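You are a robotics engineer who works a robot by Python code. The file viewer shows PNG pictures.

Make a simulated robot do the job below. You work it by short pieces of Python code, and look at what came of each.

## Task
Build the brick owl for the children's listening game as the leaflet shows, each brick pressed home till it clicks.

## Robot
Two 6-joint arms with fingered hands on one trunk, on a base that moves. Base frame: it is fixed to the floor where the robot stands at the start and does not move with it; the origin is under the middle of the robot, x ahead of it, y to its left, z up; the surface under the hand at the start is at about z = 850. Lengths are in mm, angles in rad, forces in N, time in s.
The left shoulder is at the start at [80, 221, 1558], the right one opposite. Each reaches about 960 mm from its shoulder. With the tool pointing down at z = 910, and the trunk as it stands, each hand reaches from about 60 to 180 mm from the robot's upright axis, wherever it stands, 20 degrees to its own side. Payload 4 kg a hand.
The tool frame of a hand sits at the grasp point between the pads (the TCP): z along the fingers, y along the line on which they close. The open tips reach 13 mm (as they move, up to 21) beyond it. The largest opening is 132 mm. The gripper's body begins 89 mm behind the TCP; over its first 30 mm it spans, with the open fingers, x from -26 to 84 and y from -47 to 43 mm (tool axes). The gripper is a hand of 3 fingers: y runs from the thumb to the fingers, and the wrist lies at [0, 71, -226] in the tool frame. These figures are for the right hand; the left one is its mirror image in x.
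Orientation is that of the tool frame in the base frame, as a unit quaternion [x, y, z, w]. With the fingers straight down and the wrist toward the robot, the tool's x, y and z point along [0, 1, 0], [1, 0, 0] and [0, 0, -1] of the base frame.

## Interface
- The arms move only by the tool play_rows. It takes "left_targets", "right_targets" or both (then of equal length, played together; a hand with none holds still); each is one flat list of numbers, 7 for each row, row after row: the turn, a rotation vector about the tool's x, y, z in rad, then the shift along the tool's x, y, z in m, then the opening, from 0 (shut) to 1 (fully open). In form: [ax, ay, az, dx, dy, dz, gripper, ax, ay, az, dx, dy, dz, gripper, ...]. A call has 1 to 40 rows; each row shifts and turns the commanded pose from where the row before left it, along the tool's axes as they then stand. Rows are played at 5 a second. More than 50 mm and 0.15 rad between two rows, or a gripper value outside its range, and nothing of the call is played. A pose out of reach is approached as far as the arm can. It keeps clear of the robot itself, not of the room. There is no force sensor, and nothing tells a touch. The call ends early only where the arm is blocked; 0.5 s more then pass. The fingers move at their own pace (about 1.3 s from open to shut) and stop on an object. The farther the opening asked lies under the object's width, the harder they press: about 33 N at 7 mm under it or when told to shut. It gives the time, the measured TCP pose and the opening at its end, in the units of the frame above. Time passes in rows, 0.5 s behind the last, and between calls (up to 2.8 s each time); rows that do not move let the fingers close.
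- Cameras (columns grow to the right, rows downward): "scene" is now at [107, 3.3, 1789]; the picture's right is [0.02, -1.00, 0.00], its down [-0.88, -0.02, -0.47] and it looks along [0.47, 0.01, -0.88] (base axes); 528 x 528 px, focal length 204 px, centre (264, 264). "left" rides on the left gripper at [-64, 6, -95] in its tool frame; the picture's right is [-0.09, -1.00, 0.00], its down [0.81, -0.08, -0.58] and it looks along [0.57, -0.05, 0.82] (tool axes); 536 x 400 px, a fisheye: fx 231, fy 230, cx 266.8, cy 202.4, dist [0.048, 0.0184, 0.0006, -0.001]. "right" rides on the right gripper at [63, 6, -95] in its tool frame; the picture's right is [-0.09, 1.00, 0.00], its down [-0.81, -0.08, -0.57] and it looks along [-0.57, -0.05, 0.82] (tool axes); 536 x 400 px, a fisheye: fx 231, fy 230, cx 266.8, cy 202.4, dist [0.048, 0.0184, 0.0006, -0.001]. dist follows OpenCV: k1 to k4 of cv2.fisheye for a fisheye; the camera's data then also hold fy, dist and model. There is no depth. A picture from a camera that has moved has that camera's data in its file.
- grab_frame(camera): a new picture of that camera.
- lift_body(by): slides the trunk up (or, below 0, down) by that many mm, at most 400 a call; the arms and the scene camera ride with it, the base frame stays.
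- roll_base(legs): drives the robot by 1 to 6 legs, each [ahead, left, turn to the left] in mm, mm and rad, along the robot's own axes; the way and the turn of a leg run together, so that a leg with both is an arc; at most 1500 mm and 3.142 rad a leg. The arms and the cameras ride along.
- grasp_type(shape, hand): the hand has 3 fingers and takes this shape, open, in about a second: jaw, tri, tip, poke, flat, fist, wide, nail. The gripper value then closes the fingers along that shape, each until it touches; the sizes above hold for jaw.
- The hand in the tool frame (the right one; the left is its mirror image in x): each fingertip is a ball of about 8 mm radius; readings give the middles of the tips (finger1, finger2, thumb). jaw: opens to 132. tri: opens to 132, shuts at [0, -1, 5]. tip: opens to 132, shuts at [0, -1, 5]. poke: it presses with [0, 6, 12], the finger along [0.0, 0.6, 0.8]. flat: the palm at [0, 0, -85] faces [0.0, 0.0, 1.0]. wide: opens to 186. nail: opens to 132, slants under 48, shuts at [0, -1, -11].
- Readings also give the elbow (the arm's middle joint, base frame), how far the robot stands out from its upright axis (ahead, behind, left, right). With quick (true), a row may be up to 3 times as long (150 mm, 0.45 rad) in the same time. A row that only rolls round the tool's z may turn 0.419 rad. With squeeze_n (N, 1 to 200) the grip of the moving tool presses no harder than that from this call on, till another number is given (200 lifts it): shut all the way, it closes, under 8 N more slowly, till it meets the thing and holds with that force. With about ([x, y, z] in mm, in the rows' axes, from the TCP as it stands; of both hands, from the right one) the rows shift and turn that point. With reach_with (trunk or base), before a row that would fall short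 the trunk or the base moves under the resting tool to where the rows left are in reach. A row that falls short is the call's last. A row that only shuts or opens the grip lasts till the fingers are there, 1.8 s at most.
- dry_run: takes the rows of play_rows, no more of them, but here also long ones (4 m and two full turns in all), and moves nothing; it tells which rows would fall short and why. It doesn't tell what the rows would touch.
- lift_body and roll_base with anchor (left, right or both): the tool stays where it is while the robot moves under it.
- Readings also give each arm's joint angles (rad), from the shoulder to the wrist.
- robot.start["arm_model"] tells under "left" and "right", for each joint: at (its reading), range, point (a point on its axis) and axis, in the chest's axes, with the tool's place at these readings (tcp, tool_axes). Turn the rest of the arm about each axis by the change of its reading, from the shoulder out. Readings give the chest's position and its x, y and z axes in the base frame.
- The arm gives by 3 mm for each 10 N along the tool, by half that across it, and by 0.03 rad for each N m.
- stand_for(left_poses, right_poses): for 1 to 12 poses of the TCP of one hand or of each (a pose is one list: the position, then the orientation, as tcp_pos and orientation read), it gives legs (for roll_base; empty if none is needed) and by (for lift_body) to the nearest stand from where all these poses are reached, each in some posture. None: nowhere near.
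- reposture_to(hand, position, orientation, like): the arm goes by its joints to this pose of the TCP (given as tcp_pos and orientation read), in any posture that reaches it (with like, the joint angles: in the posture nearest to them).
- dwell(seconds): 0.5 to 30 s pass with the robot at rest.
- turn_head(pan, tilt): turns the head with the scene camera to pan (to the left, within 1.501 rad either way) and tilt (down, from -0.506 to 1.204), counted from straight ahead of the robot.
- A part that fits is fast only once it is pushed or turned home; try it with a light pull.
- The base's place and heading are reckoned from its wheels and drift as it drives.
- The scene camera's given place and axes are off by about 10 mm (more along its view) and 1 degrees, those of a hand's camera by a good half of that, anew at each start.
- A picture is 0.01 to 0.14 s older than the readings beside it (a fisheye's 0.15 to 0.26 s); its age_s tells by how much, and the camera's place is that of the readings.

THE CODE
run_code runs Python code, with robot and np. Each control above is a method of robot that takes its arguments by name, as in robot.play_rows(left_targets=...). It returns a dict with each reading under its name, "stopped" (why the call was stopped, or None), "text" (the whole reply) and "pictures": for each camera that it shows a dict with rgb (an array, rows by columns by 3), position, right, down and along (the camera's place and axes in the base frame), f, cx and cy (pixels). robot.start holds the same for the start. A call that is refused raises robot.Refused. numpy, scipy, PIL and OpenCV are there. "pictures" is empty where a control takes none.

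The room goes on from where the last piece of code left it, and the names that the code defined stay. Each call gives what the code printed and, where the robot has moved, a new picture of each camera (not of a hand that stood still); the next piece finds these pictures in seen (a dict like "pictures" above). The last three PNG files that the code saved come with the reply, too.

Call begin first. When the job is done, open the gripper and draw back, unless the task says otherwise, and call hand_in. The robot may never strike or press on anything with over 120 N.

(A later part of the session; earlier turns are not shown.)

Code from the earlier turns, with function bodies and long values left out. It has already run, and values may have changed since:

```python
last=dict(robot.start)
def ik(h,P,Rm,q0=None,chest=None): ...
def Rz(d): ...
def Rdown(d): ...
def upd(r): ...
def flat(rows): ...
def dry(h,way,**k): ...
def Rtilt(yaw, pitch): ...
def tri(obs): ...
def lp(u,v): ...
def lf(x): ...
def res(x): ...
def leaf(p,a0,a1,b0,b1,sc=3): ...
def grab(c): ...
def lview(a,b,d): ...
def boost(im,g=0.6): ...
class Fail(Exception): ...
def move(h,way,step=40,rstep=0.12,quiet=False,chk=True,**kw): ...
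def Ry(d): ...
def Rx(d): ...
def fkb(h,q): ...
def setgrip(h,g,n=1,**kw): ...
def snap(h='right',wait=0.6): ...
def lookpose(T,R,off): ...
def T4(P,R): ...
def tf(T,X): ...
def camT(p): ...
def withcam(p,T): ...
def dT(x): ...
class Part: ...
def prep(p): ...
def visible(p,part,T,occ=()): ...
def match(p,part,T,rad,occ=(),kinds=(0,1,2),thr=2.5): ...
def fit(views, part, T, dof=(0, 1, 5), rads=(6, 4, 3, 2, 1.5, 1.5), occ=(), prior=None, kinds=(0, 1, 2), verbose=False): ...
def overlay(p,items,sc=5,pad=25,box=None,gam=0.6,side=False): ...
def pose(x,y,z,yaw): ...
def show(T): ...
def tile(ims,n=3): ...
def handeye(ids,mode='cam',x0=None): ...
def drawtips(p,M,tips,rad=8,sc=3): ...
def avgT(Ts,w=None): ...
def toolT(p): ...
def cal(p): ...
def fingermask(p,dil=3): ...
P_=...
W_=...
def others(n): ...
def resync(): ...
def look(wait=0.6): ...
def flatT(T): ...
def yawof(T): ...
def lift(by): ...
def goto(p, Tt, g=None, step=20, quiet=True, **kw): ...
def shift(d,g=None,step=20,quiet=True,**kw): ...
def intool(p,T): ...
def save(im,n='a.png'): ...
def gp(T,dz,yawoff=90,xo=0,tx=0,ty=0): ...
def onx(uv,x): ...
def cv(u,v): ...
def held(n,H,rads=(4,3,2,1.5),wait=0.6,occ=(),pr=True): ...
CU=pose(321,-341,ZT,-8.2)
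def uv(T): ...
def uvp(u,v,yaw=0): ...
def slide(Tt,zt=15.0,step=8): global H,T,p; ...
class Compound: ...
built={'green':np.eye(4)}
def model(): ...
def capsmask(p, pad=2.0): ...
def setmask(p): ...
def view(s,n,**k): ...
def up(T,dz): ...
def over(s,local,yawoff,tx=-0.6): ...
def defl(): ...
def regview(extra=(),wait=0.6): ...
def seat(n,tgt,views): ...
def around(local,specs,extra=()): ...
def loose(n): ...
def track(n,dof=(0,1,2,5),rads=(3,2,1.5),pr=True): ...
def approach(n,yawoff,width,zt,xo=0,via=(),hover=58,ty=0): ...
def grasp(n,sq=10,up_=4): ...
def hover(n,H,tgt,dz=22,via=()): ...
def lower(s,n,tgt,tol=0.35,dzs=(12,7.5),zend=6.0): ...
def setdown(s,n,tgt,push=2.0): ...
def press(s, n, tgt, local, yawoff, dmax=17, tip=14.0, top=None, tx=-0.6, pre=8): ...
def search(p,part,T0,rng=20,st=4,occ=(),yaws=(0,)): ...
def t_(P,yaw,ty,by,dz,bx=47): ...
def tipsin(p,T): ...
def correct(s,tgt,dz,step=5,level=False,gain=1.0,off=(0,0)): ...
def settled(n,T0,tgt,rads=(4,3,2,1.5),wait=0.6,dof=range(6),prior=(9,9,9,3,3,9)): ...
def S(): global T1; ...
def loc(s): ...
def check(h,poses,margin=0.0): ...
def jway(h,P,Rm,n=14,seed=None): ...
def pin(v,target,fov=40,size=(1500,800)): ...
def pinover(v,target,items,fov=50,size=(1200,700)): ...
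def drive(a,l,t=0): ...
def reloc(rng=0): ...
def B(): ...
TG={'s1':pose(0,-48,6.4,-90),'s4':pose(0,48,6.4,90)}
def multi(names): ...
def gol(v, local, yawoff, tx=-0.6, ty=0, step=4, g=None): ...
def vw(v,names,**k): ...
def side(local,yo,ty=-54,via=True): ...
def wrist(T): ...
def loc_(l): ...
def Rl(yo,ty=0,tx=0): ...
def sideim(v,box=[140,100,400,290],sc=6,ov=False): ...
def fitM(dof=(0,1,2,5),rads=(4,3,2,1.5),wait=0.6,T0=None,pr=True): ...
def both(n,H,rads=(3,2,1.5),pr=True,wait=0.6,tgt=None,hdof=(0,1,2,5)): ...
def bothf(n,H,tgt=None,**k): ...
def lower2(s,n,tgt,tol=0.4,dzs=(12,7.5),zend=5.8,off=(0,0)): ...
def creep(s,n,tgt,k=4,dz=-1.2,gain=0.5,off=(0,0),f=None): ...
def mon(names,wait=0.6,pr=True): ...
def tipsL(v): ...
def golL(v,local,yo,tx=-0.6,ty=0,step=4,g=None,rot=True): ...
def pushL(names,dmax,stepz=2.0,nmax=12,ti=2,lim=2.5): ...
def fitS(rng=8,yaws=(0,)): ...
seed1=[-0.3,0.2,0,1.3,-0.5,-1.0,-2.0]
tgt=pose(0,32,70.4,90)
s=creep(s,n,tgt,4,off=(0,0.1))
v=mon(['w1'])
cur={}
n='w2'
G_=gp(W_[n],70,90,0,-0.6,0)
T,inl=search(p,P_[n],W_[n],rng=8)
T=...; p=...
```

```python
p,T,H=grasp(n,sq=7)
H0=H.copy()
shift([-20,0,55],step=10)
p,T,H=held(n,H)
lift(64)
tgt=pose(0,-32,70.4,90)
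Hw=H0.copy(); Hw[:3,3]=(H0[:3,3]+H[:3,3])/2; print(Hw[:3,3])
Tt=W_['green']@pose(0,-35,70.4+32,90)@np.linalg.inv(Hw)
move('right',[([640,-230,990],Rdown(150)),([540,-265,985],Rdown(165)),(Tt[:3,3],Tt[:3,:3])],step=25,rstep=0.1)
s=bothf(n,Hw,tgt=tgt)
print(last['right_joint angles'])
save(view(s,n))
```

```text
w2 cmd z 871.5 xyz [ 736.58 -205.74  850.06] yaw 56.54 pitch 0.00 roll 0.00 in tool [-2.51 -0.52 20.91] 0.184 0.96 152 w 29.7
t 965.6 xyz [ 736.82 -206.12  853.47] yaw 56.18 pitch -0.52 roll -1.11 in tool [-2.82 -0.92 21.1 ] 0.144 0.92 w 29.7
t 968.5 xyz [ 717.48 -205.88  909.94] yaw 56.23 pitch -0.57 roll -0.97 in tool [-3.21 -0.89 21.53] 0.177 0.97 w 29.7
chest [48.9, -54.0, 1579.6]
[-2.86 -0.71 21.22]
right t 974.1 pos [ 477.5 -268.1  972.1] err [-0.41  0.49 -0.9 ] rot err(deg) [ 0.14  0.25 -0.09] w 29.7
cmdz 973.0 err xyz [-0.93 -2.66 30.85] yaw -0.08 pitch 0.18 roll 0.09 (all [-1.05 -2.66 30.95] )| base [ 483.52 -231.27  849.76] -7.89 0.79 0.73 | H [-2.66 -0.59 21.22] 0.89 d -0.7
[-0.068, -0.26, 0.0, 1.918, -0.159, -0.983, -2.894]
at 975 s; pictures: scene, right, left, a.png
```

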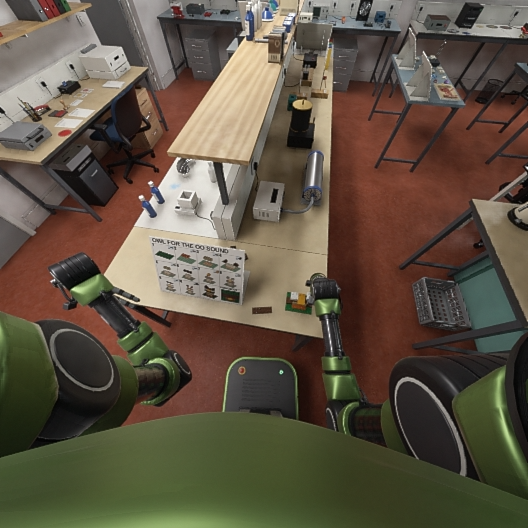

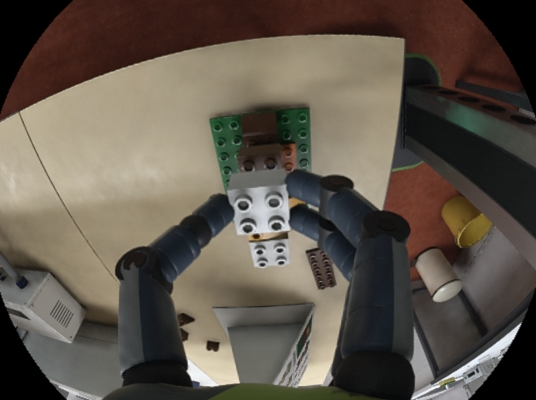

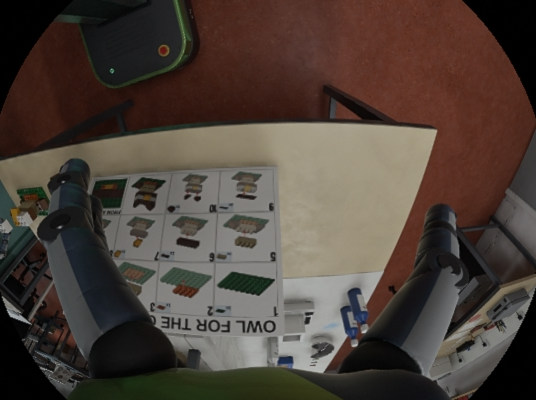

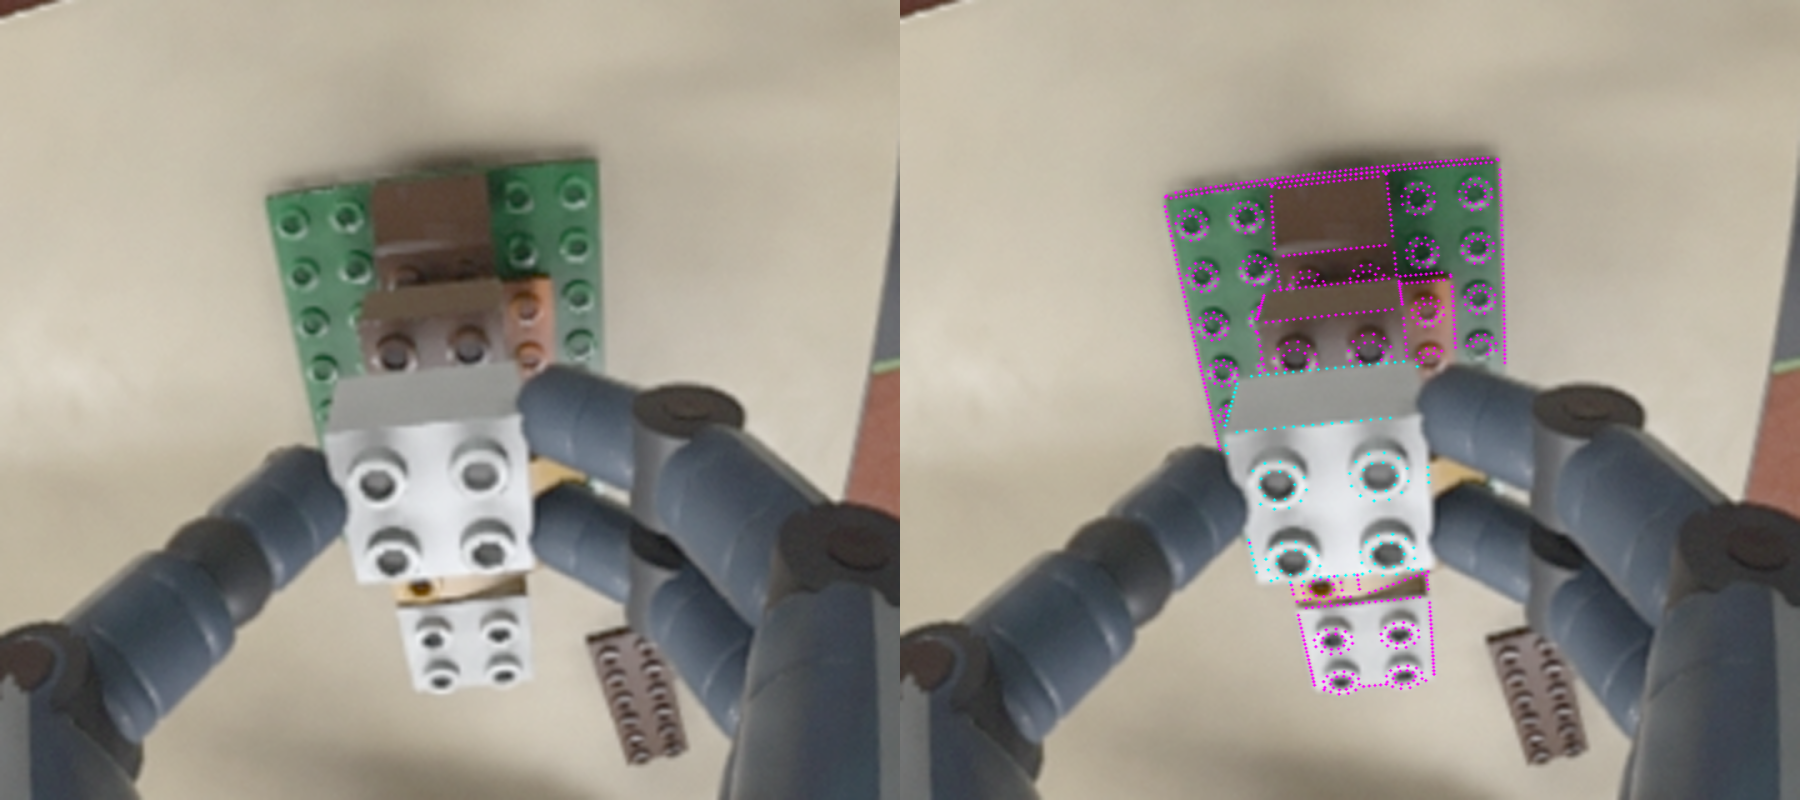

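```python
REF=['bar','beak','w1']
for dz in (26,20,13,8):
    correct(s,tgt,dz,step=4,off=(0,-2.2)); s=bothf(n,s['H'],tgt=tgt)
s=lower2(s,n,tgt,tol=0.4,dzs=(),zend=6.2,off=(0,-0.2))
s=creep(s,n,tgt,4,off=(0,-0.1))
save(view(s,n))
```

```text
cmdz 968.1 err xyz [ 1.2  -2.11 25.16] yaw -0.01 pitch 0.21 roll 0.17 (all [ 1.1  -2.09 25.22] )| base [ 484.16 -230.92  849.85] -7.82 0.8 0.82 | H [-2.64 -0.56 21.22] 0.86 d -1.4
cmdz 963.0 err xyz [-0.33 -2.   19.72] yaw -0.25 pitch 0.15 roll 0.25 (all [-0.31 -1.93 19.75] )| base [ 484.02 -230.87  850.37] -7.78 0.81 0.79 | H [-2.68 -0.57 21.22] 0.93 d -2.0
cmdz 956.3 err xyz [ 0.66 -2.19 12.62] yaw -0.14 pitch 0.18 roll 0.21 (all [ 0.68 -2.17 12.77] )| base [ 482.79 -231.34  849.57] -7.83 0.77 0.76 | H [-2.67 -0.58 21.22] 0.89 d -2.2
cmdz 951.6 err xyz [ 0.57 -2.36  8.82] yaw 0.41 pitch 0.25 roll 0.19 (all [ 0.53 -2.37  8.96] )| base [ 483.17 -230.32  849.2 ] -7.79 0.81 0.8 | H [-2.66 -0.59 21.22] 0.93 d -1.9
cmdz 949.0 err xyz [-0.62 -1.16  6.45] yaw 0.58 pitch 0.16 roll 0.19 (all [-0.77 -1.06  6.44] )| base [ 483.19 -230.63  849.9 ] -7.81 0.81 0.81 | H [-2.65 -0.6  21.22] 0.89 d -0.4
cmdz 948.8 err xyz [-0.54 -0.71  6.03] yaw -0.06 pitch -0.32 roll 0.27 (all [-0.6  -0.54  5.91] )| base [ 483.91 -231.35  849.44] -7.74 0.81 0.8 | H [-2.64 -0.58 21.22] 0.88 d -1.5
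cmdz 948.9 err xyz [0.45 0.03 6.5 ] yaw -0.14 pitch -0.23 roll 0.23 (all [0.44 0.12 6.47] )| base [ 483.88 -231.18  850.25] -7.82 0.8 0.8 | H [-2.65 -0.62 21.22] 0.91 d -0.5
cmdz 948.6 err xyz [-0.56 -0.79  6.06] yaw -0.03 pitch -0.31 roll 0.27 (all [-0.6  -0.62  5.93] )| base [ 484.02 -231.7   850.45] -7.83 0.81 0.82 | H [-2.63 -0.59 21.22] 0.89 d -0.5
cmdz 948.8 err xyz [0.89 0.09 6.22] yaw -0.44 pitch -0.22 roll 0.25 (all [0.83 0.14 6.28] )| base [ 483.54 -231.5   849.29] -7.85 0.82 0.8 | H [-2.51 -1.31 21.22] 0.93 d -0.9
cmdz 948.8 err xyz [ 0.11 -1.    6.24] yaw -0.73 pitch -0.32 roll 0.22 (all [ 0.11 -0.86  6.11] )| base [ 483.62 -231.48  850.12] -7.82 0.82 0.83 | H [-2.5  -1.32 21.22] 0.93 d -0.4
cmdz 947.6 err xyz [ 0.05 -0.53  4.81] yaw -0.79 pitch -0.32 roll 0.21 (all [ 0.05 -0.36  4.71] )| base [ 483.72 -231.23  849.44] -7.83 0.82 0.8 | H [-2.52 -1.29 21.22] 0.96 d -1.9
cmdz 946.4 err xyz [ 0.17 -0.03  3.23] yaw -0.63 pitch -0.28 roll 0.20 (all [0.15 0.04 3.29] )| base [ 484.52 -231.03  849.28] -7.99 0.81 0.8 | H [-2.51 -1.31 21.22] 0.93 d -2.1
cmdz 945.2 err xyz [-0.06  0.08  3.08] yaw -0.09 pitch -0.35 roll 0.19 (all [-0.13  0.15  3.08] )| base [ 484.38 -230.88  849.31] -8.06 0.8 0.78 | H [-2.43 -0.72 21.22] 0.93 d -1.1
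cmdz 944.0 err xyz [0.08 0.54 2.2 ] yaw -0.03 pitch -0.34 roll 0.09 (all [-0.01  0.57  2.27] )| base [ 482.71 -230.81  850.4 ] -8.08 0.8 0.78 | H [-2.64 -0.62 21.22] 0.91 d -0.5
at 992 s; pictures: scene, right, a.png
```

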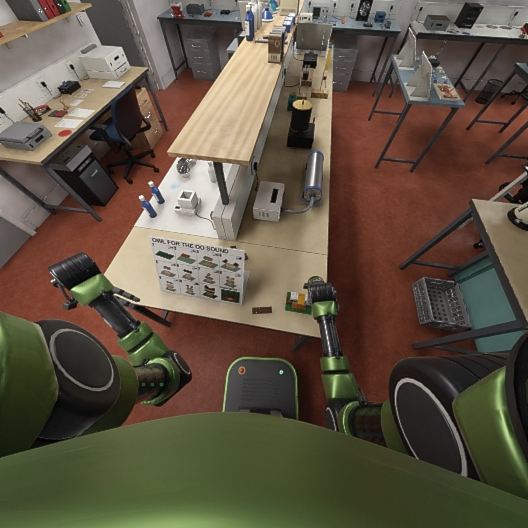

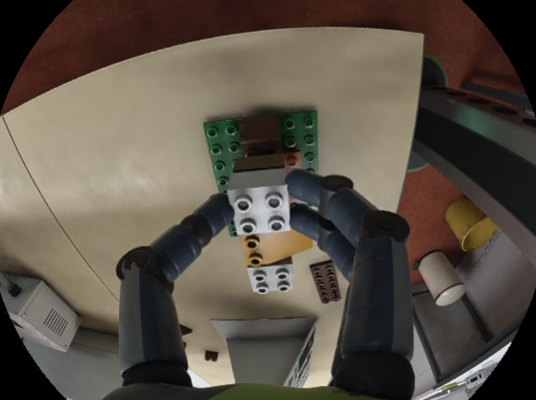

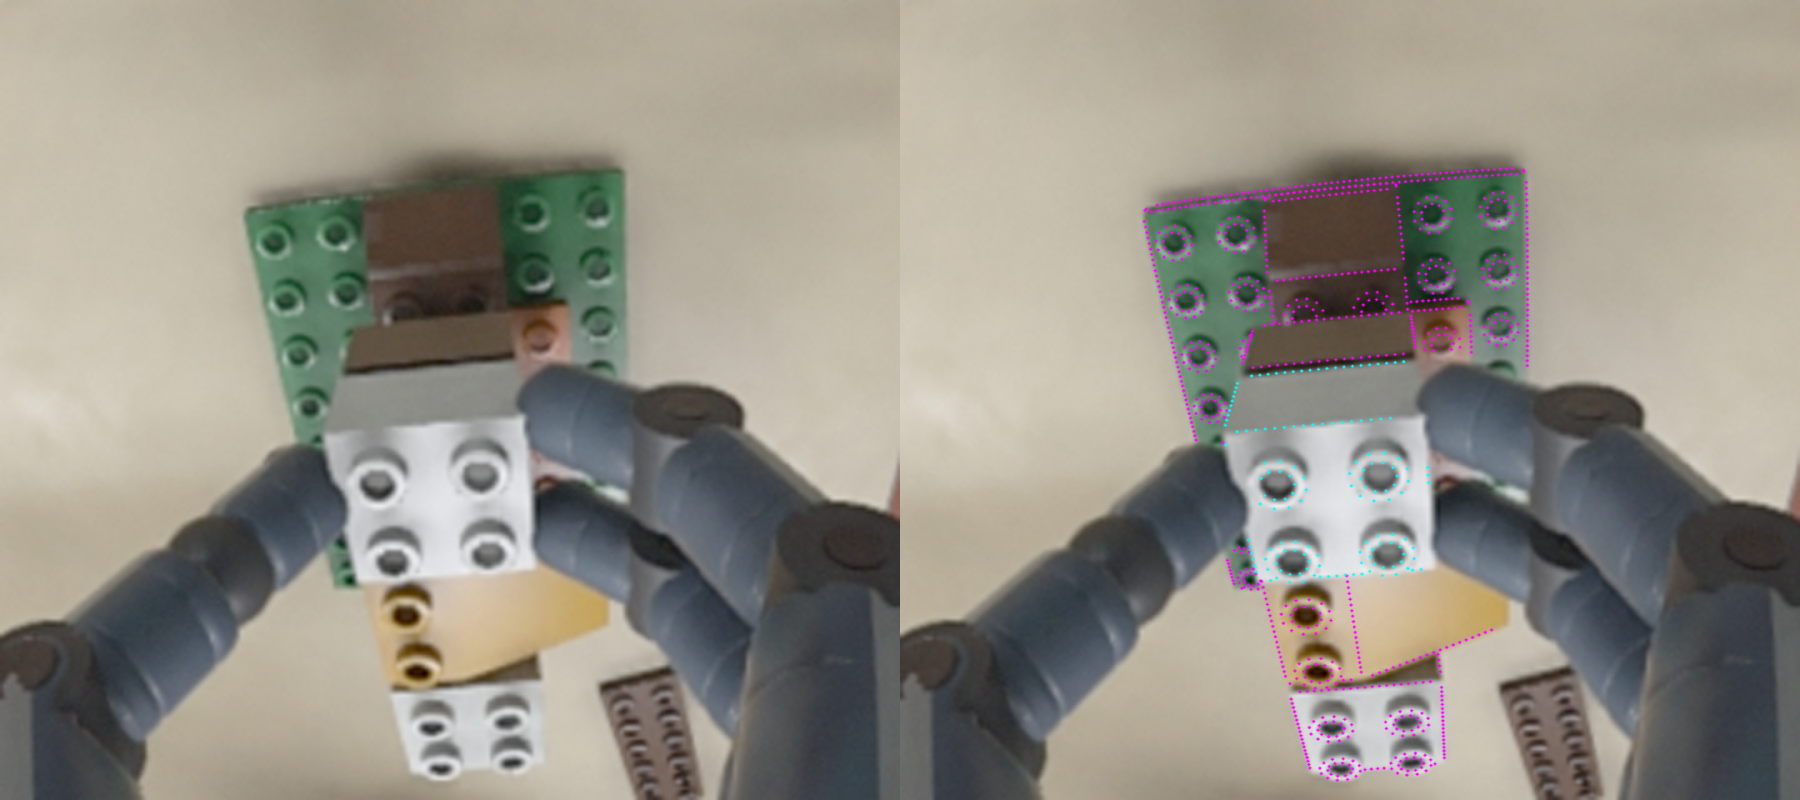

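```python
TG['w2']=tgt; cur={'w2':s['rel']}
setgrip('right',0.0,n=3,squeeze_n=22); v=mon(['w2'])
for k in range(6):
    shift([0,0,-1.5],step=1.0); v=mon(['w2'])
    if defl()>5 or cur['w2'][2,3]-70.4<1.2: break
save(vw(v,['w2'],side=True))
shift([0,0,defl()+0.5],step=1.5)
setgrip('right',42/132,squeeze_n=200); v=mon(['w2'])
shift([0,0,40],step=8)
cur['w1']=built.pop('w1'); v=mon(['w1','w2'])
```

```text
d -0.5 tcp [ -0.48 -33.97  93.34] w 29.0 base [ 483.04 -231.58] 0.82  | w2 -x 3.20 +x 3.11 -y 3.48 +y 2.84 (0.94)
d 0.7 tcp [ -0.51 -33.97  93.15] w 29.1 base [ 483.06 -231.53] 0.82  | w2 -x 3.14 +x 3.09 -y 3.56 +y 2.67 (0.92)
d 1.6 tcp [ -0.43 -33.75  92.65] w 29.1 base [ 483.36 -230.36] 0.8  | w2 -x 3.08 +x 2.78 -y 3.41 +y 2.45 (0.94)
d 2.7 tcp [ -0.41 -33.65  92.14] w 29.5 base [ 483.07 -230.52] 0.82  | w2 -x 2.81 +x 2.49 -y 3.18 +y 2.12 (0.94)
d 3.8 tcp [ -0.35 -33.64  91.66] w 29.6 base [ 483.05 -230.87] 0.81  | w2 -x 2.46 +x 2.11 -y 2.84 +y 1.73 (0.97)
d 4.2 tcp [ -0.38 -34.15  90.02] w 29.6 base [ 483.71 -230.38] 0.8  | w2 -x 0.30 +x 0.46 -y 0.86 +y -0.10 (0.96)
d -1.1 tcp [ -0.66 -33.98  89.87] w 41.4 base [ 484.16 -230.29] 0.79  | w2 -x 0.29 +x 0.44 -y 0.75 +y -0.01 (0.93)
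d -1.6 tcp [ -1.15 -35.06 129.59] w 41.4 base [ 483.42 -231.55] 0.77  | w1 -x 1.33 +x 0.83 -y 1.16 +y 1.00 (0.85) | w2 -x 0.31 +x 0.54 -y 0.58 +y 0.26 (0.93)
at 1004 s; pictures: scene, right, a.png
```

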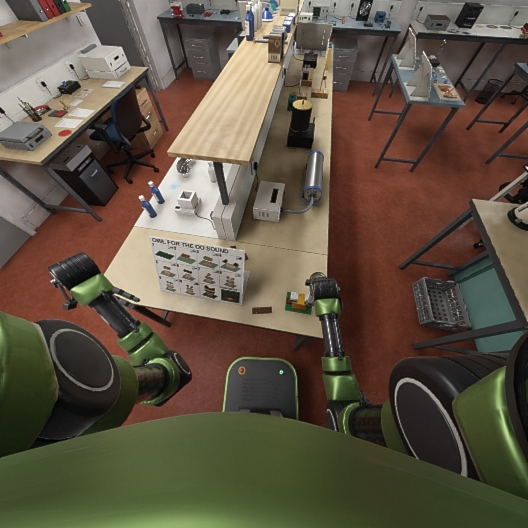

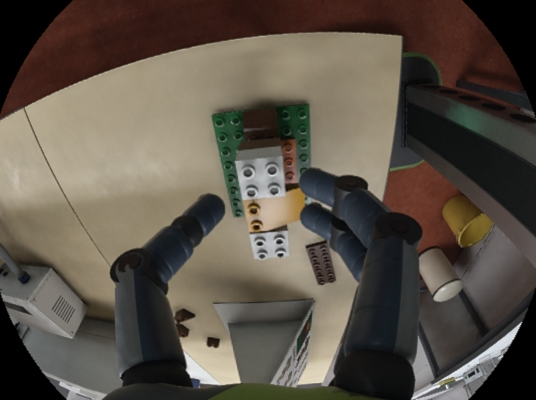

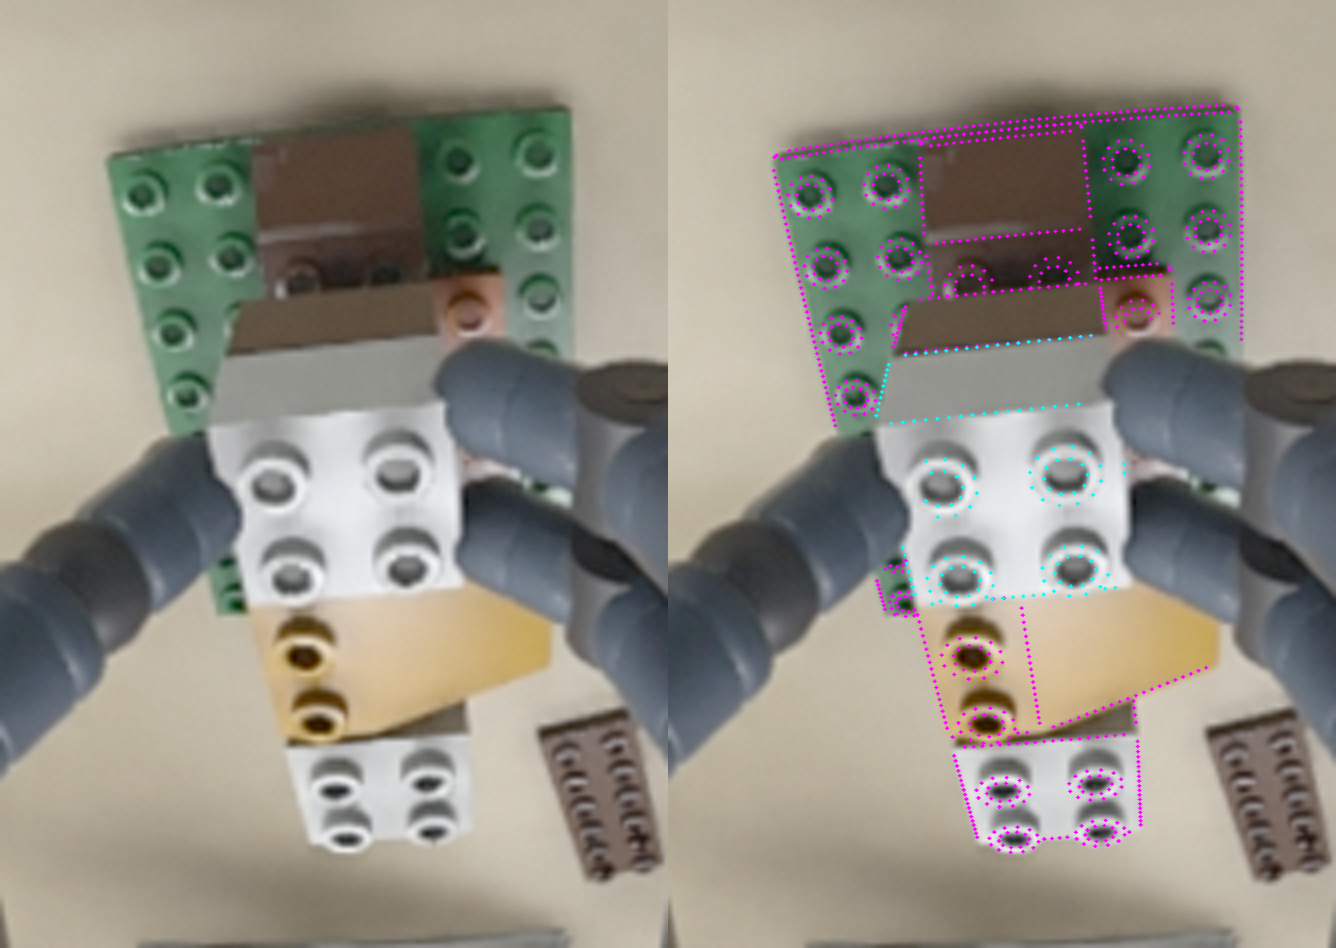

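```python
move('right',[(loc_([0,-10,135]),Rl(135),45/132),(loc_([0,0,128]),Rl(90,0,-0.6))],step=15,rstep=0.1)
v=mon(['w1','w2'])
for z in (116,111):
    golL(v,[0,0.3,z],90); v=mon(['w1','w2']); print('   tips',tipsL(v).round(1).tolist())
save(vw(v,['w1','w2'],side=True))
```

```text
right t 1007.3 pos [ 484.8 -230.5  977.1] err [ 1.38  1.05 -1.07] rot err(deg) [ 0.08 -0.08 -0.14] w 44.7
d -1.1 tcp [ -0.22   0.08 128.21] w 44.7 base [ 484.9 -230.4] 0.77  | w1 -x 1.64 +x 0.75 -y 1.76 +y 0.63 (0.92) | w2 -x 0.74 +x 0.49 -y 1.07 +y 0.16 (0.90)
d -1.6 tcp [ -0.18  -0.01 115.22] w 44.7 base [ 484.51 -229.43] 0.79  | w1 -x 1.37 +x 0.41 -y 1.39 +y 0.39 (0.81) | w2 -x 0.54 +x 0.24 -y 0.80 +y -0.02 (0.91)
   tips [[-12.4, 32.1, 110.1], [12.2, 31.2, 110.6], [0.0, -31.9, 110.8]]
d -2.3 tcp [ -1.24   0.26 111.23] w 44.7 base [ 484.04 -229.84] 0.78  | w1 -x 1.02 +x 0.07 -y 0.87 +y 0.22 (0.78) | w2 -x 0.65 +x 0.44 -y 1.11 +y -0.03 (0.93)
   tips [[-13.4, 32.3, 106.0], [11.2, 31.5, 106.7], [-1.0, -31.6, 106.8]]
at 1011 s; pictures: scene, right, a.png
```

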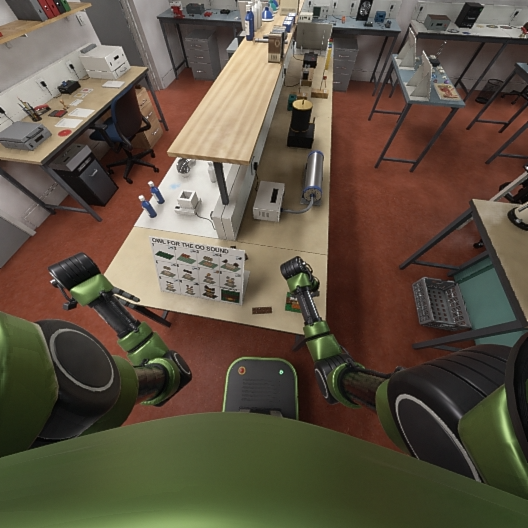

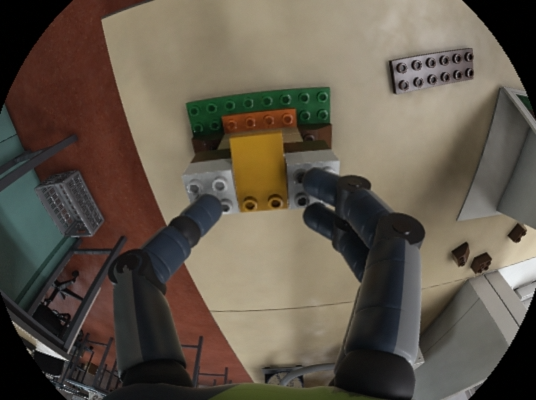

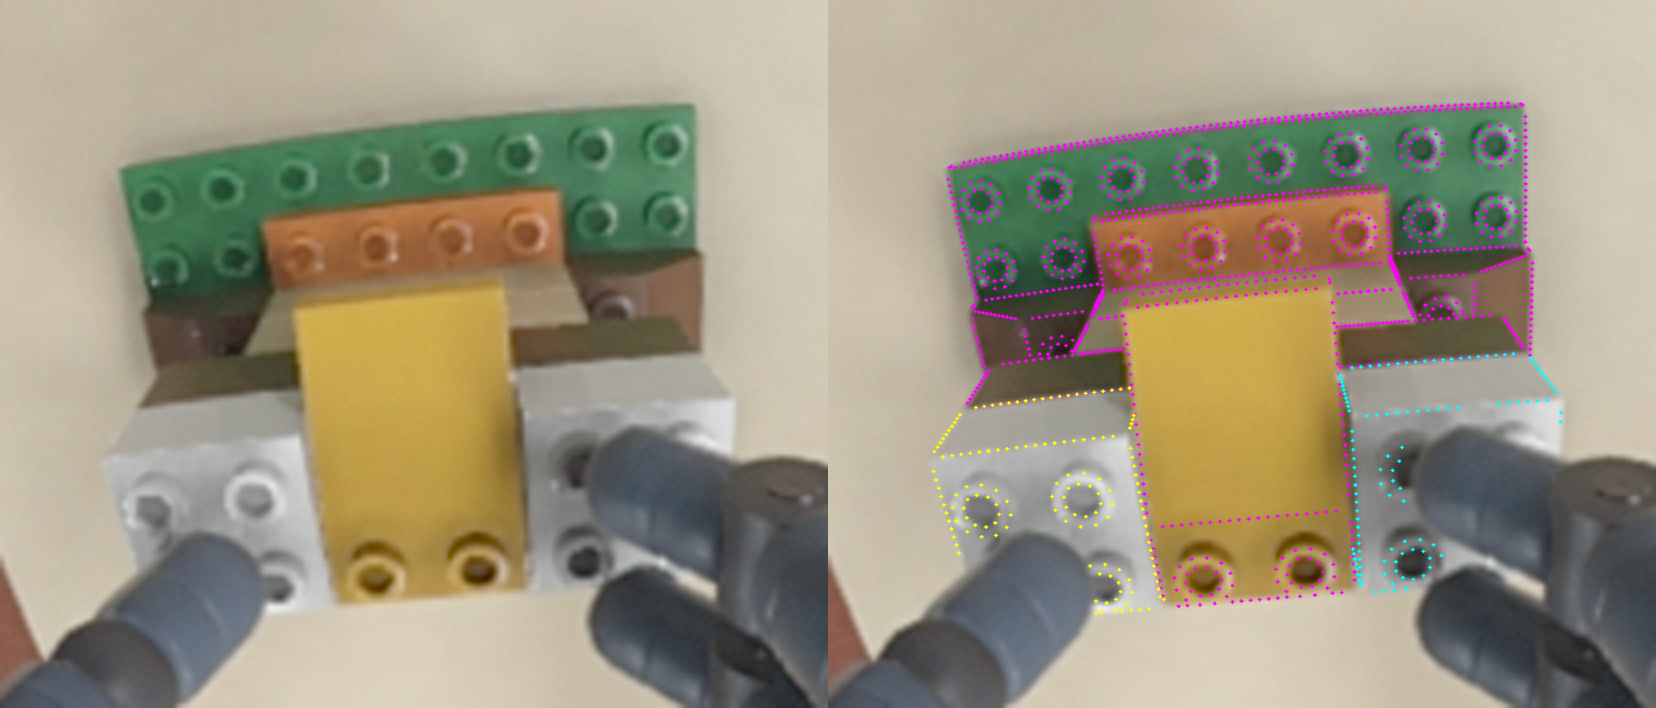

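```python
golL(v,[0.9,0.3,107.5],90,rot=False); v=mon(['w1','w2']); print('   tips',tipsL(v).round(1).tolist())
v=pushL(['w1','w2'],15.0,stepz=2.5,lim=3.0)
save(vw(v,['w1','w2'],side=True))
```

```text
d 0.9 tcp [  1.87  -0.02 108.04] w 44.7 base [ 484.33 -230.49] 0.79  | w1 -x 1.26 +x 0.32 -y 1.23 +y 0.35 (0.85) | w2 -x 0.64 +x 0.45 -y 1.08 +y 0.00 (0.96)
   tips [[-10.3, 32.1, 102.9], [14.3, 31.2, 103.5], [2.1, -31.9, 103.6]]
d 0.9 tcp [  1.85  -0.04 108.09] w 44.7 base [ 484.37 -230.45] 0.78  | w1 -x 1.24 +x 0.31 -y 1.19 +y 0.37 (0.85) | w2 -x 0.68 +x 0.51 -y 1.15 +y 0.04 (0.93)
d -0.2 tcp [  2.66   0.95 105.79] w 44.6 base [ 484.05 -229.4 ] 0.82  | w1 -x 1.08 +x 0.14 -y 1.02 +y 0.20 (0.78) | w2 -x 0.37 +x 0.09 -y 0.64 +y -0.18 (0.96)
      tips [[-9.4, 31.2, 102.1], [15.0, 32.2, 101.2], [2.7, -29.5, 101.4]]
d 2.0 tcp [  2.95   1.17 105.58] w 43.7 base [ 484.06 -229.64] 0.8  | w1 -x 1.23 +x 0.35 -y 1.23 +y 0.35 (0.86) | w2 -x 0.46 +x 0.17 -y 0.70 +y -0.07 (0.93)
      tips [[-9.1, 31.4, 101.9], [15.3, 32.4, 101.1], [2.5, -28.9, 101.2]]
slide?
at 1016 s; pictures: scene, right, a.png
```

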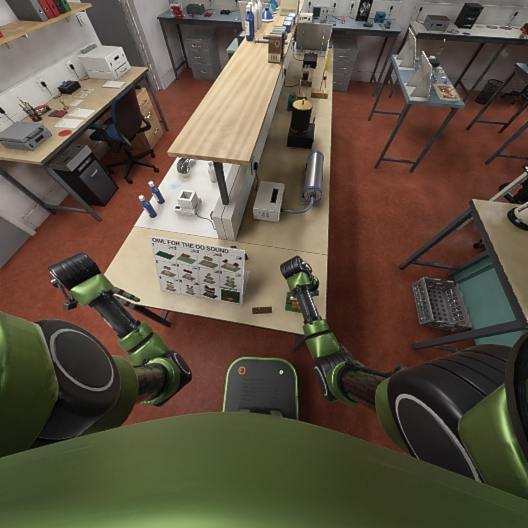

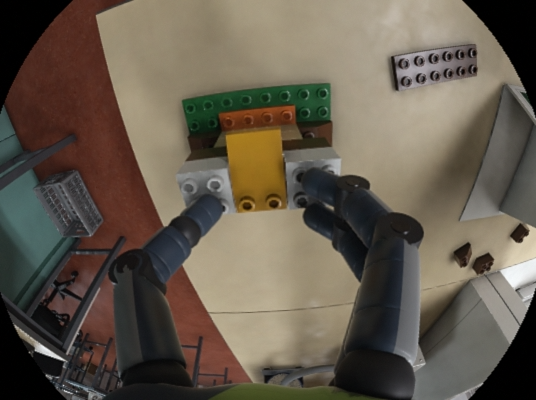

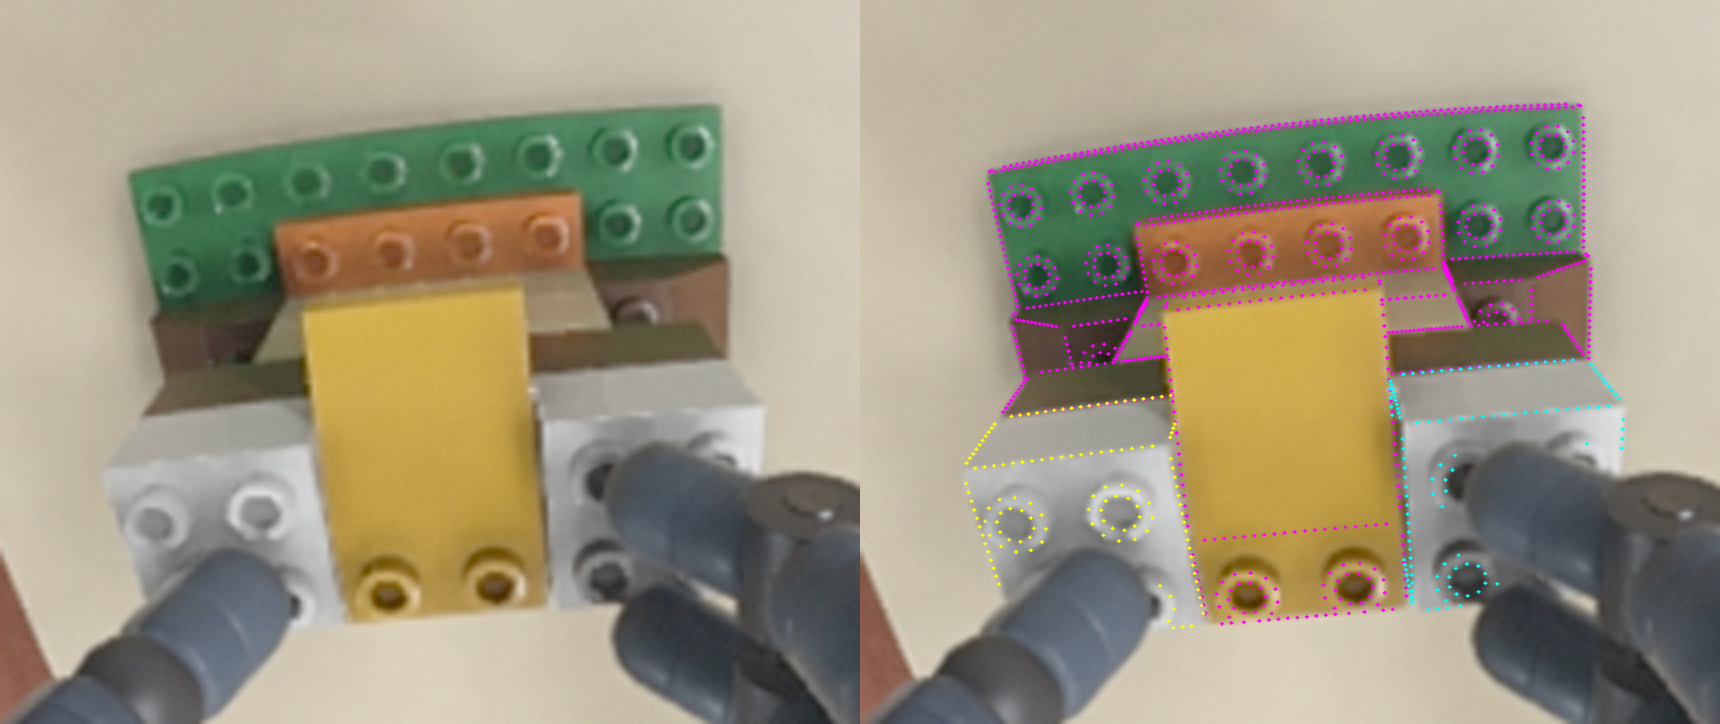

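```python
shift([0,0,5],step=2); v=mon(['w1','w2'])
for k in range(4):
    e=np.array([0.0,0.0])-v['L'][:2,3]
    if np.abs(e).max()<0.6: break
    shift(W_['green'][:3,:3]@np.r_[0.7*e,0],step=2); v=mon(['w1','w2'])
shift([0,0,-3.5],step=1.5); v=mon(['w1','w2']); print('   tips',tipsL(v).round(1).tolist())
if abs(v['L'][0,3])<1.6:
    v=pushL(['w1','w2'],15.0,stepz=2.5,lim=3.5)
save(vw(v,['w1','w2'],side=True))
```

```text
d -1.8 tcp [  2.67   0.58 106.71] w 45.9 base [ 484.55 -230.49] 0.8  | w1 -x 1.35 +x 0.43 -y 1.34 +y 0.45 (0.82) | w2 -x 0.41 +x 0.12 -y 0.54 +y -0.01 (0.94)
d 0.1 tcp [ -0.37  -0.13 107.57] w 45.8 base [ 484.18 -230.26] 0.8  | w1 -x 1.00 +x 0.04 -y 0.77 +y 0.27 (0.87) | w2 -x 0.42 +x 0.25 -y 0.68 +y -0.02 (0.94)
d 1.8 tcp [ -0.29   0.61 105.57] w 45.1 base [ 484.82 -229.57] 0.79  | w1 -x 1.03 +x 0.18 -y 0.90 +y 0.31 (0.84) | w2 -x 0.45 +x 0.24 -y 0.76 +y -0.07 (0.93)
   tips [[-12.1, 31.5, 101.3], [11.5, 31.1, 101.0], [-0.5, -30.6, 101.1]]
d 1.8 tcp [ -0.11   0.77 105.66] w 45.0 base [ 484.77 -229.67] 0.81  | w1 -x 0.97 +x 0.08 -y 0.76 +y 0.29 (0.88) | w2 -x 0.39 +x 0.15 -y 0.59 +y -0.05 (0.93)
d 4.0 tcp [ -0.06   0.88 105.22] w 44.0 base [ 484.73 -229.69] 0.79  | w1 -x 0.92 +x -0.01 -y 0.69 +y 0.22 (0.89) | w2 -x 0.41 +x 0.21 -y 0.67 +y -0.05 (0.90)
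      tips [[-11.7, 31.4, 100.2], [11.7, 31.3, 100.6], [-0.3, -30.4, 100.8]]
d 5.0 tcp [ -0.05   1.07 105.04] w 45.3 base [ 484.49 -230.68] 0.82  | w1 -x 0.81 +x -0.19 -y 0.45 +y 0.16 (0.89) | w2 -x 0.44 +x 0.12 -y 0.66 +y -0.09 (0.92)
      tips [[-11.6, 31.6, 100.0], [11.8, 31.5, 100.5], [-0.3, -30.2, 100.6]]
d 7.2 tcp [  0.28   1.01 104.71] w 45.3 base [ 484.37 -230.62] 0.8  | w1 -x 0.64 +x -0.54 -y 0.01 +y 0.09 (0.83) | w2 -x 0.06 +x 0.04 -y 0.23 +y -0.12 (0.91)
      tips [[-11.3, 31.5, 99.7], [12.1, 31.4, 100.2], [-0.2, -30.8, 100.6]]
d 9.6 tcp [  0.39   1.15 104.66] w 44.6 base [ 484.44 -230.62] 0.8  | w1 -x 0.47 +x -0.45 -y -0.03 +y 0.05 (0.85) | w2 -x -0.06 +x -0.14 -y 0.01 +y -0.21 (0.89)
      tips [[-11.2, 31.7, 99.6], [12.2, 31.6, 100.1], [-0.1, -30.7, 100.6]]
d 12.6 tcp [  0.4    0.73 104.4 ] w 44.8 base [ 484.6  -229.96] 0.78  | w1 -x 0.28 +x -0.35 -y -0.08 +y 0.01 (0.85) | w2 -x -0.03 +x -0.12 -y 0.03 +y -0.17 (0.93)
      tips [[-11.1, 31.2, 99.2], [12.3, 31.1, 99.7], [0.3, -29.8, 101.0]]
d 14.7 tcp [  0.49   0.9  104.15] w 45.5 base [ 484.62 -229.79] 0.81  | w1 -x 0.01 +x -0.43 -y -0.37 +y -0.05 (0.87) | w2 -x -0.09 +x -0.10 -y -0.03 +y -0.17 (0.92)
      tips [[-11.0, 31.4, 99.0], [12.4, 31.3, 99.5], [0.4, -29.7, 100.7]]
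at 1029 s; pictures: scene, a.png
```

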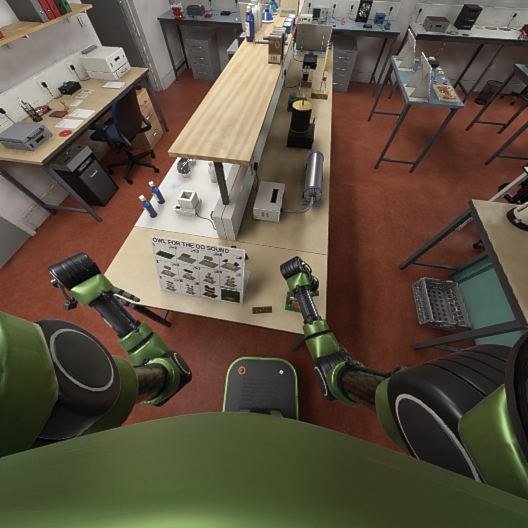

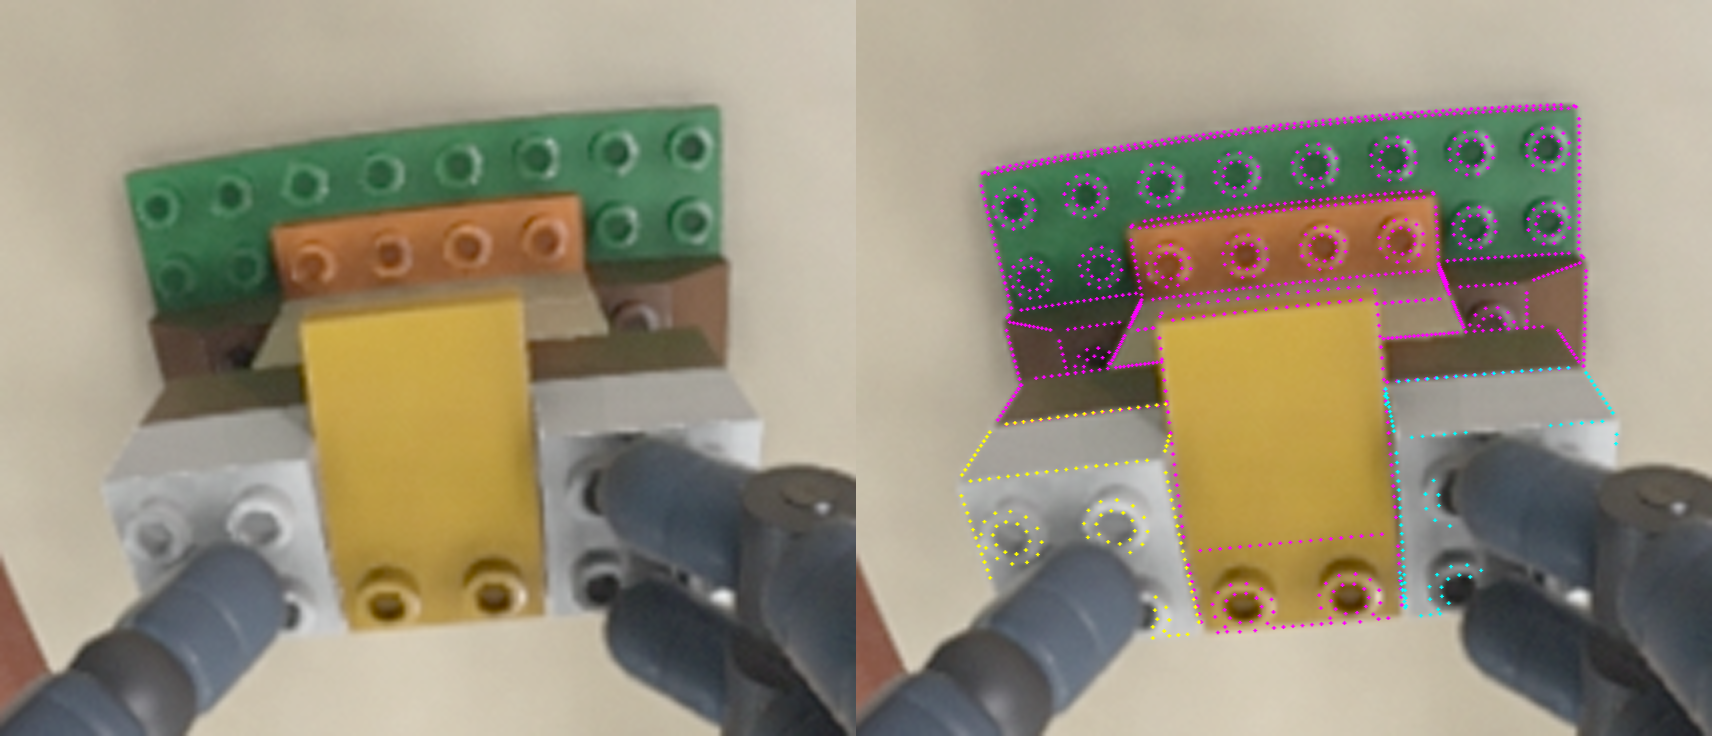

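```python
v=pushL(['w1','w2'],19.0,stepz=2.2,lim=3.5)
shift([0,0,defl()-3],step=2); v=mon(['w1','w2'])
shift([0,0,8],step=0.7); v=mon(['w1','w2'])
shift([0,0,15],step=4); v=mon(['w1','w2'])
save(vw(v,['w1','w2'],side=True))
```

```text
d 14.9 tcp [  0.45   0.69 104.31] w 45.0 base [ 484.6  -229.92] 0.8  | w1 -x 0.12 +x -0.20 -y -0.13 +y 0.04 (0.84) | w2 -x -0.01 +x 0.10 -y 0.16 +y -0.07 (0.91)
d 17.2 tcp [  0.47   0.5  104.44] w 43.9 base [ 484.7  -229.91] 0.8  | w1 -x -0.26 +x -0.29 -y -0.43 +y -0.13 (0.85) | w2 -x -0.18 +x -0.05 -y -0.01 +y -0.22 (0.93)
      tips [[-11.1, 31.0, 99.3], [12.3, 30.9, 99.8], [0.4, -30.1, 101.0]]
d 19.0 tcp [  0.48   0.35 104.39] w 44.2 base [ 484.74 -229.73] 0.81  | w1 -x -0.24 +x -0.27 -y -0.36 +y -0.15 (0.83) | w2 -x -0.12 +x -0.03 -y 0.03 +y -0.18 (0.88)
      tips [[-11.1, 30.8, 99.1], [12.3, 30.7, 99.6], [0.4, -30.2, 101.0]]
d 3.1 tcp [  0.03  -0.02 105.27] w 45.8 base [ 483.95 -230.28] 0.8  | w1 -x -0.24 +x -0.14 -y -0.25 +y -0.12 (0.83) | w2 -x -0.14 +x 0.20 -y 0.19 +y -0.13 (0.91)
d 0.1 tcp [ -0.52   1.88 109.69] w 45.6 base [ 484.6  -232.18] 0.79  | w1 -x -0.13 +x -0.49 -y -0.51 +y -0.11 (0.80) | w2 -x -0.22 +x 0.02 -y 0.01 +y -0.20 (0.90)
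d -0.9 tcp [ -1.25   1.38 123.94] w 45.6 base [ 485.14 -232.08] 0.79  | w1 -x 0.34 +x 0.27 -y 0.45 +y 0.17 (0.83) | w2 -x -0.25 +x 0.13 -y 0.00 +y -0.12 (0.97)
at 1041 s; pictures: scene, right, a.png
```

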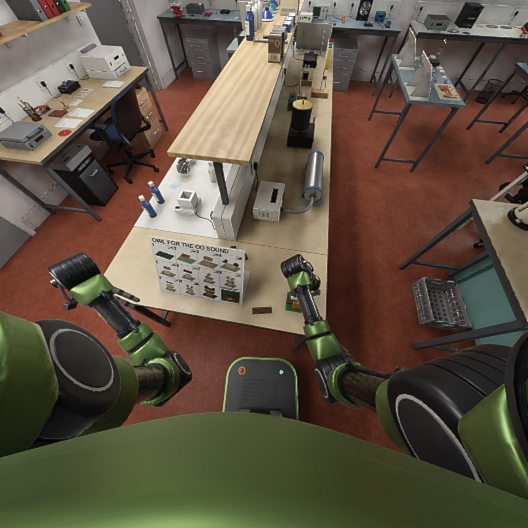

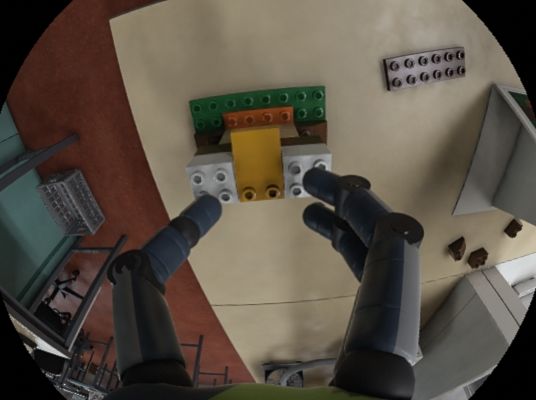

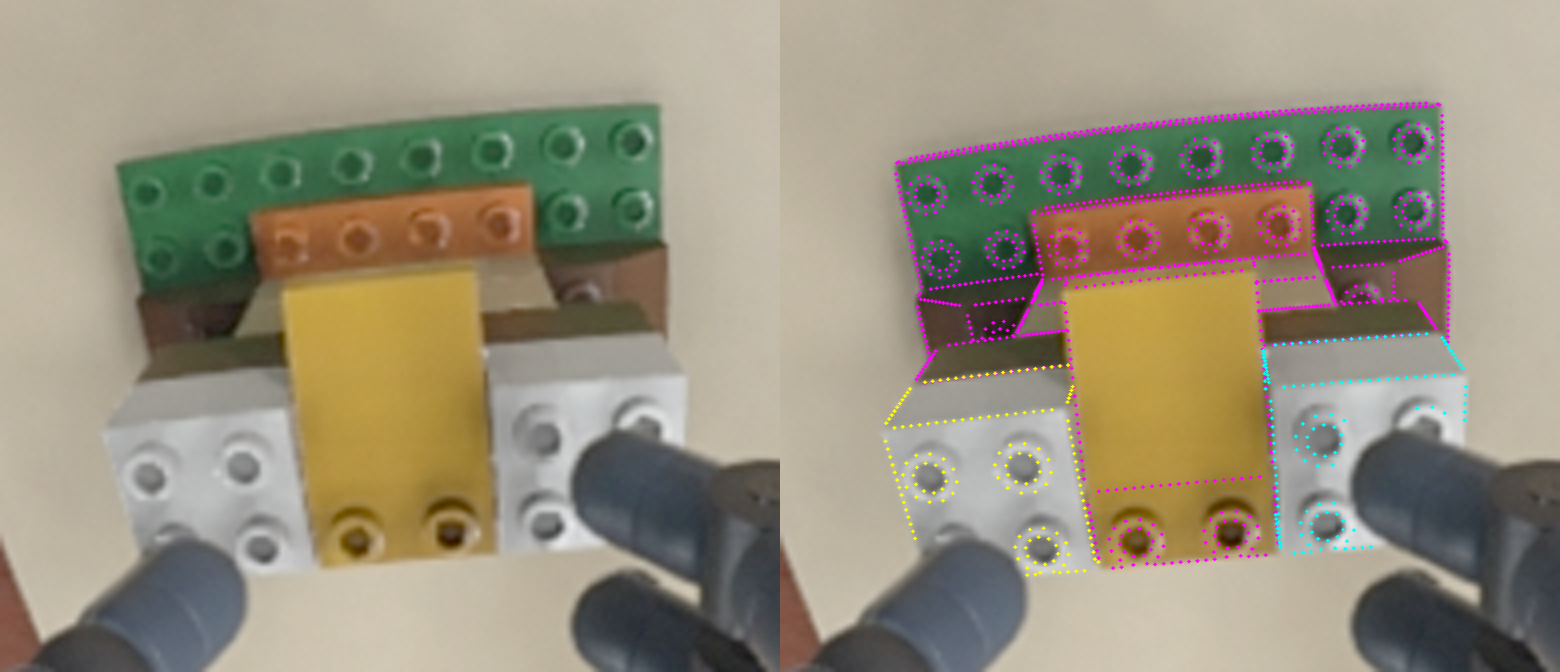

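```python
built['w1']=TG['w1']; built['w2']=TG['w2']; cur={}
n='bplate'; W_[n]=pose(441,-52,849.4,-85)
print(show(CU))
for u,v_,yw in ((45,290,-90),(45,180,-90),(45,90,-90),(30,45,-60),(24,24,-45)):
    G=gp(uvp(u,v_,yw),15,180); print(G[:3,3],ik('right',G[:3,3],G[:3,:3],seed1))
move('right',[(loc_([-10,0,145]),Rl(100,-8)),([440,-130,990],Rdown(105)@Ry(-8),106/132),([441,-70,940],Rdown(100))],step=25)
G_=gp(W_[n],60,180,0,-0.6,0); move('right',[(G_[:3,3],G_[:3,:3])],step=20)
p=look(); T,inl=search(p,P_[n],W_[n],rng=8); print(show(T),inl); W_[n]=T
print(last['right_joint angles'])
save(overlay(p,[(P_[n],T)],side=True,sc=5))
```

```text
xyz [ 321.   -341.    849.43] yaw -8.20 pitch 0.00 roll 0.00
[406.9  -60.38 864.43] (array([-0.78,  0.14,  0.  ,  1.17, -0.42, -1.87, -0.67]), np.float64(2.918061308846762e-10))
[ 391.21 -169.26  864.43] (array([-0.57, -0.08,  0.  ,  1.43, -0.53, -1.81, -0.87]), np.float64(4.65928803473236e-13))
[ 378.38 -258.34  864.43] (array([-0.33, -0.21,  0.  ,  1.56, -0.62, -1.68, -1.07]), np.float64(1.267549376899383e-13))
[ 357.11 -300.74  864.43] (array([-0.2 , -0.38,  0.  ,  1.69, -0.73, -1.25, -1.53]), np.float64(2.739779923649439e-13))
[ 348.18 -320.67  864.43] (array([-0.08, -0.46,  0.  ,  1.73, -0.71, -0.98, -1.83]), np.float64(1.8108595702000327e-13))
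right t 1044.4 pos [443.3 -69.5 942.5] err [2.3 0.5 2.5] rot err(deg) [0.44 0.27 0.21] w 106.7
right t 1045.2 pos [443.8 -51.7 909.4] err [2.8 0.3 0. ] rot err(deg) [ 0.08  0.21 -0.07] w 106.7
xyz [441.57 -50.8  848.48] yaw -84.69 pitch 0.00 roll 0.00 0.91
[-0.754, 0.141, 0.0, 1.319, -0.55, -1.878, -0.969]
at 1046 s; pictures: scene, right, a.png
```

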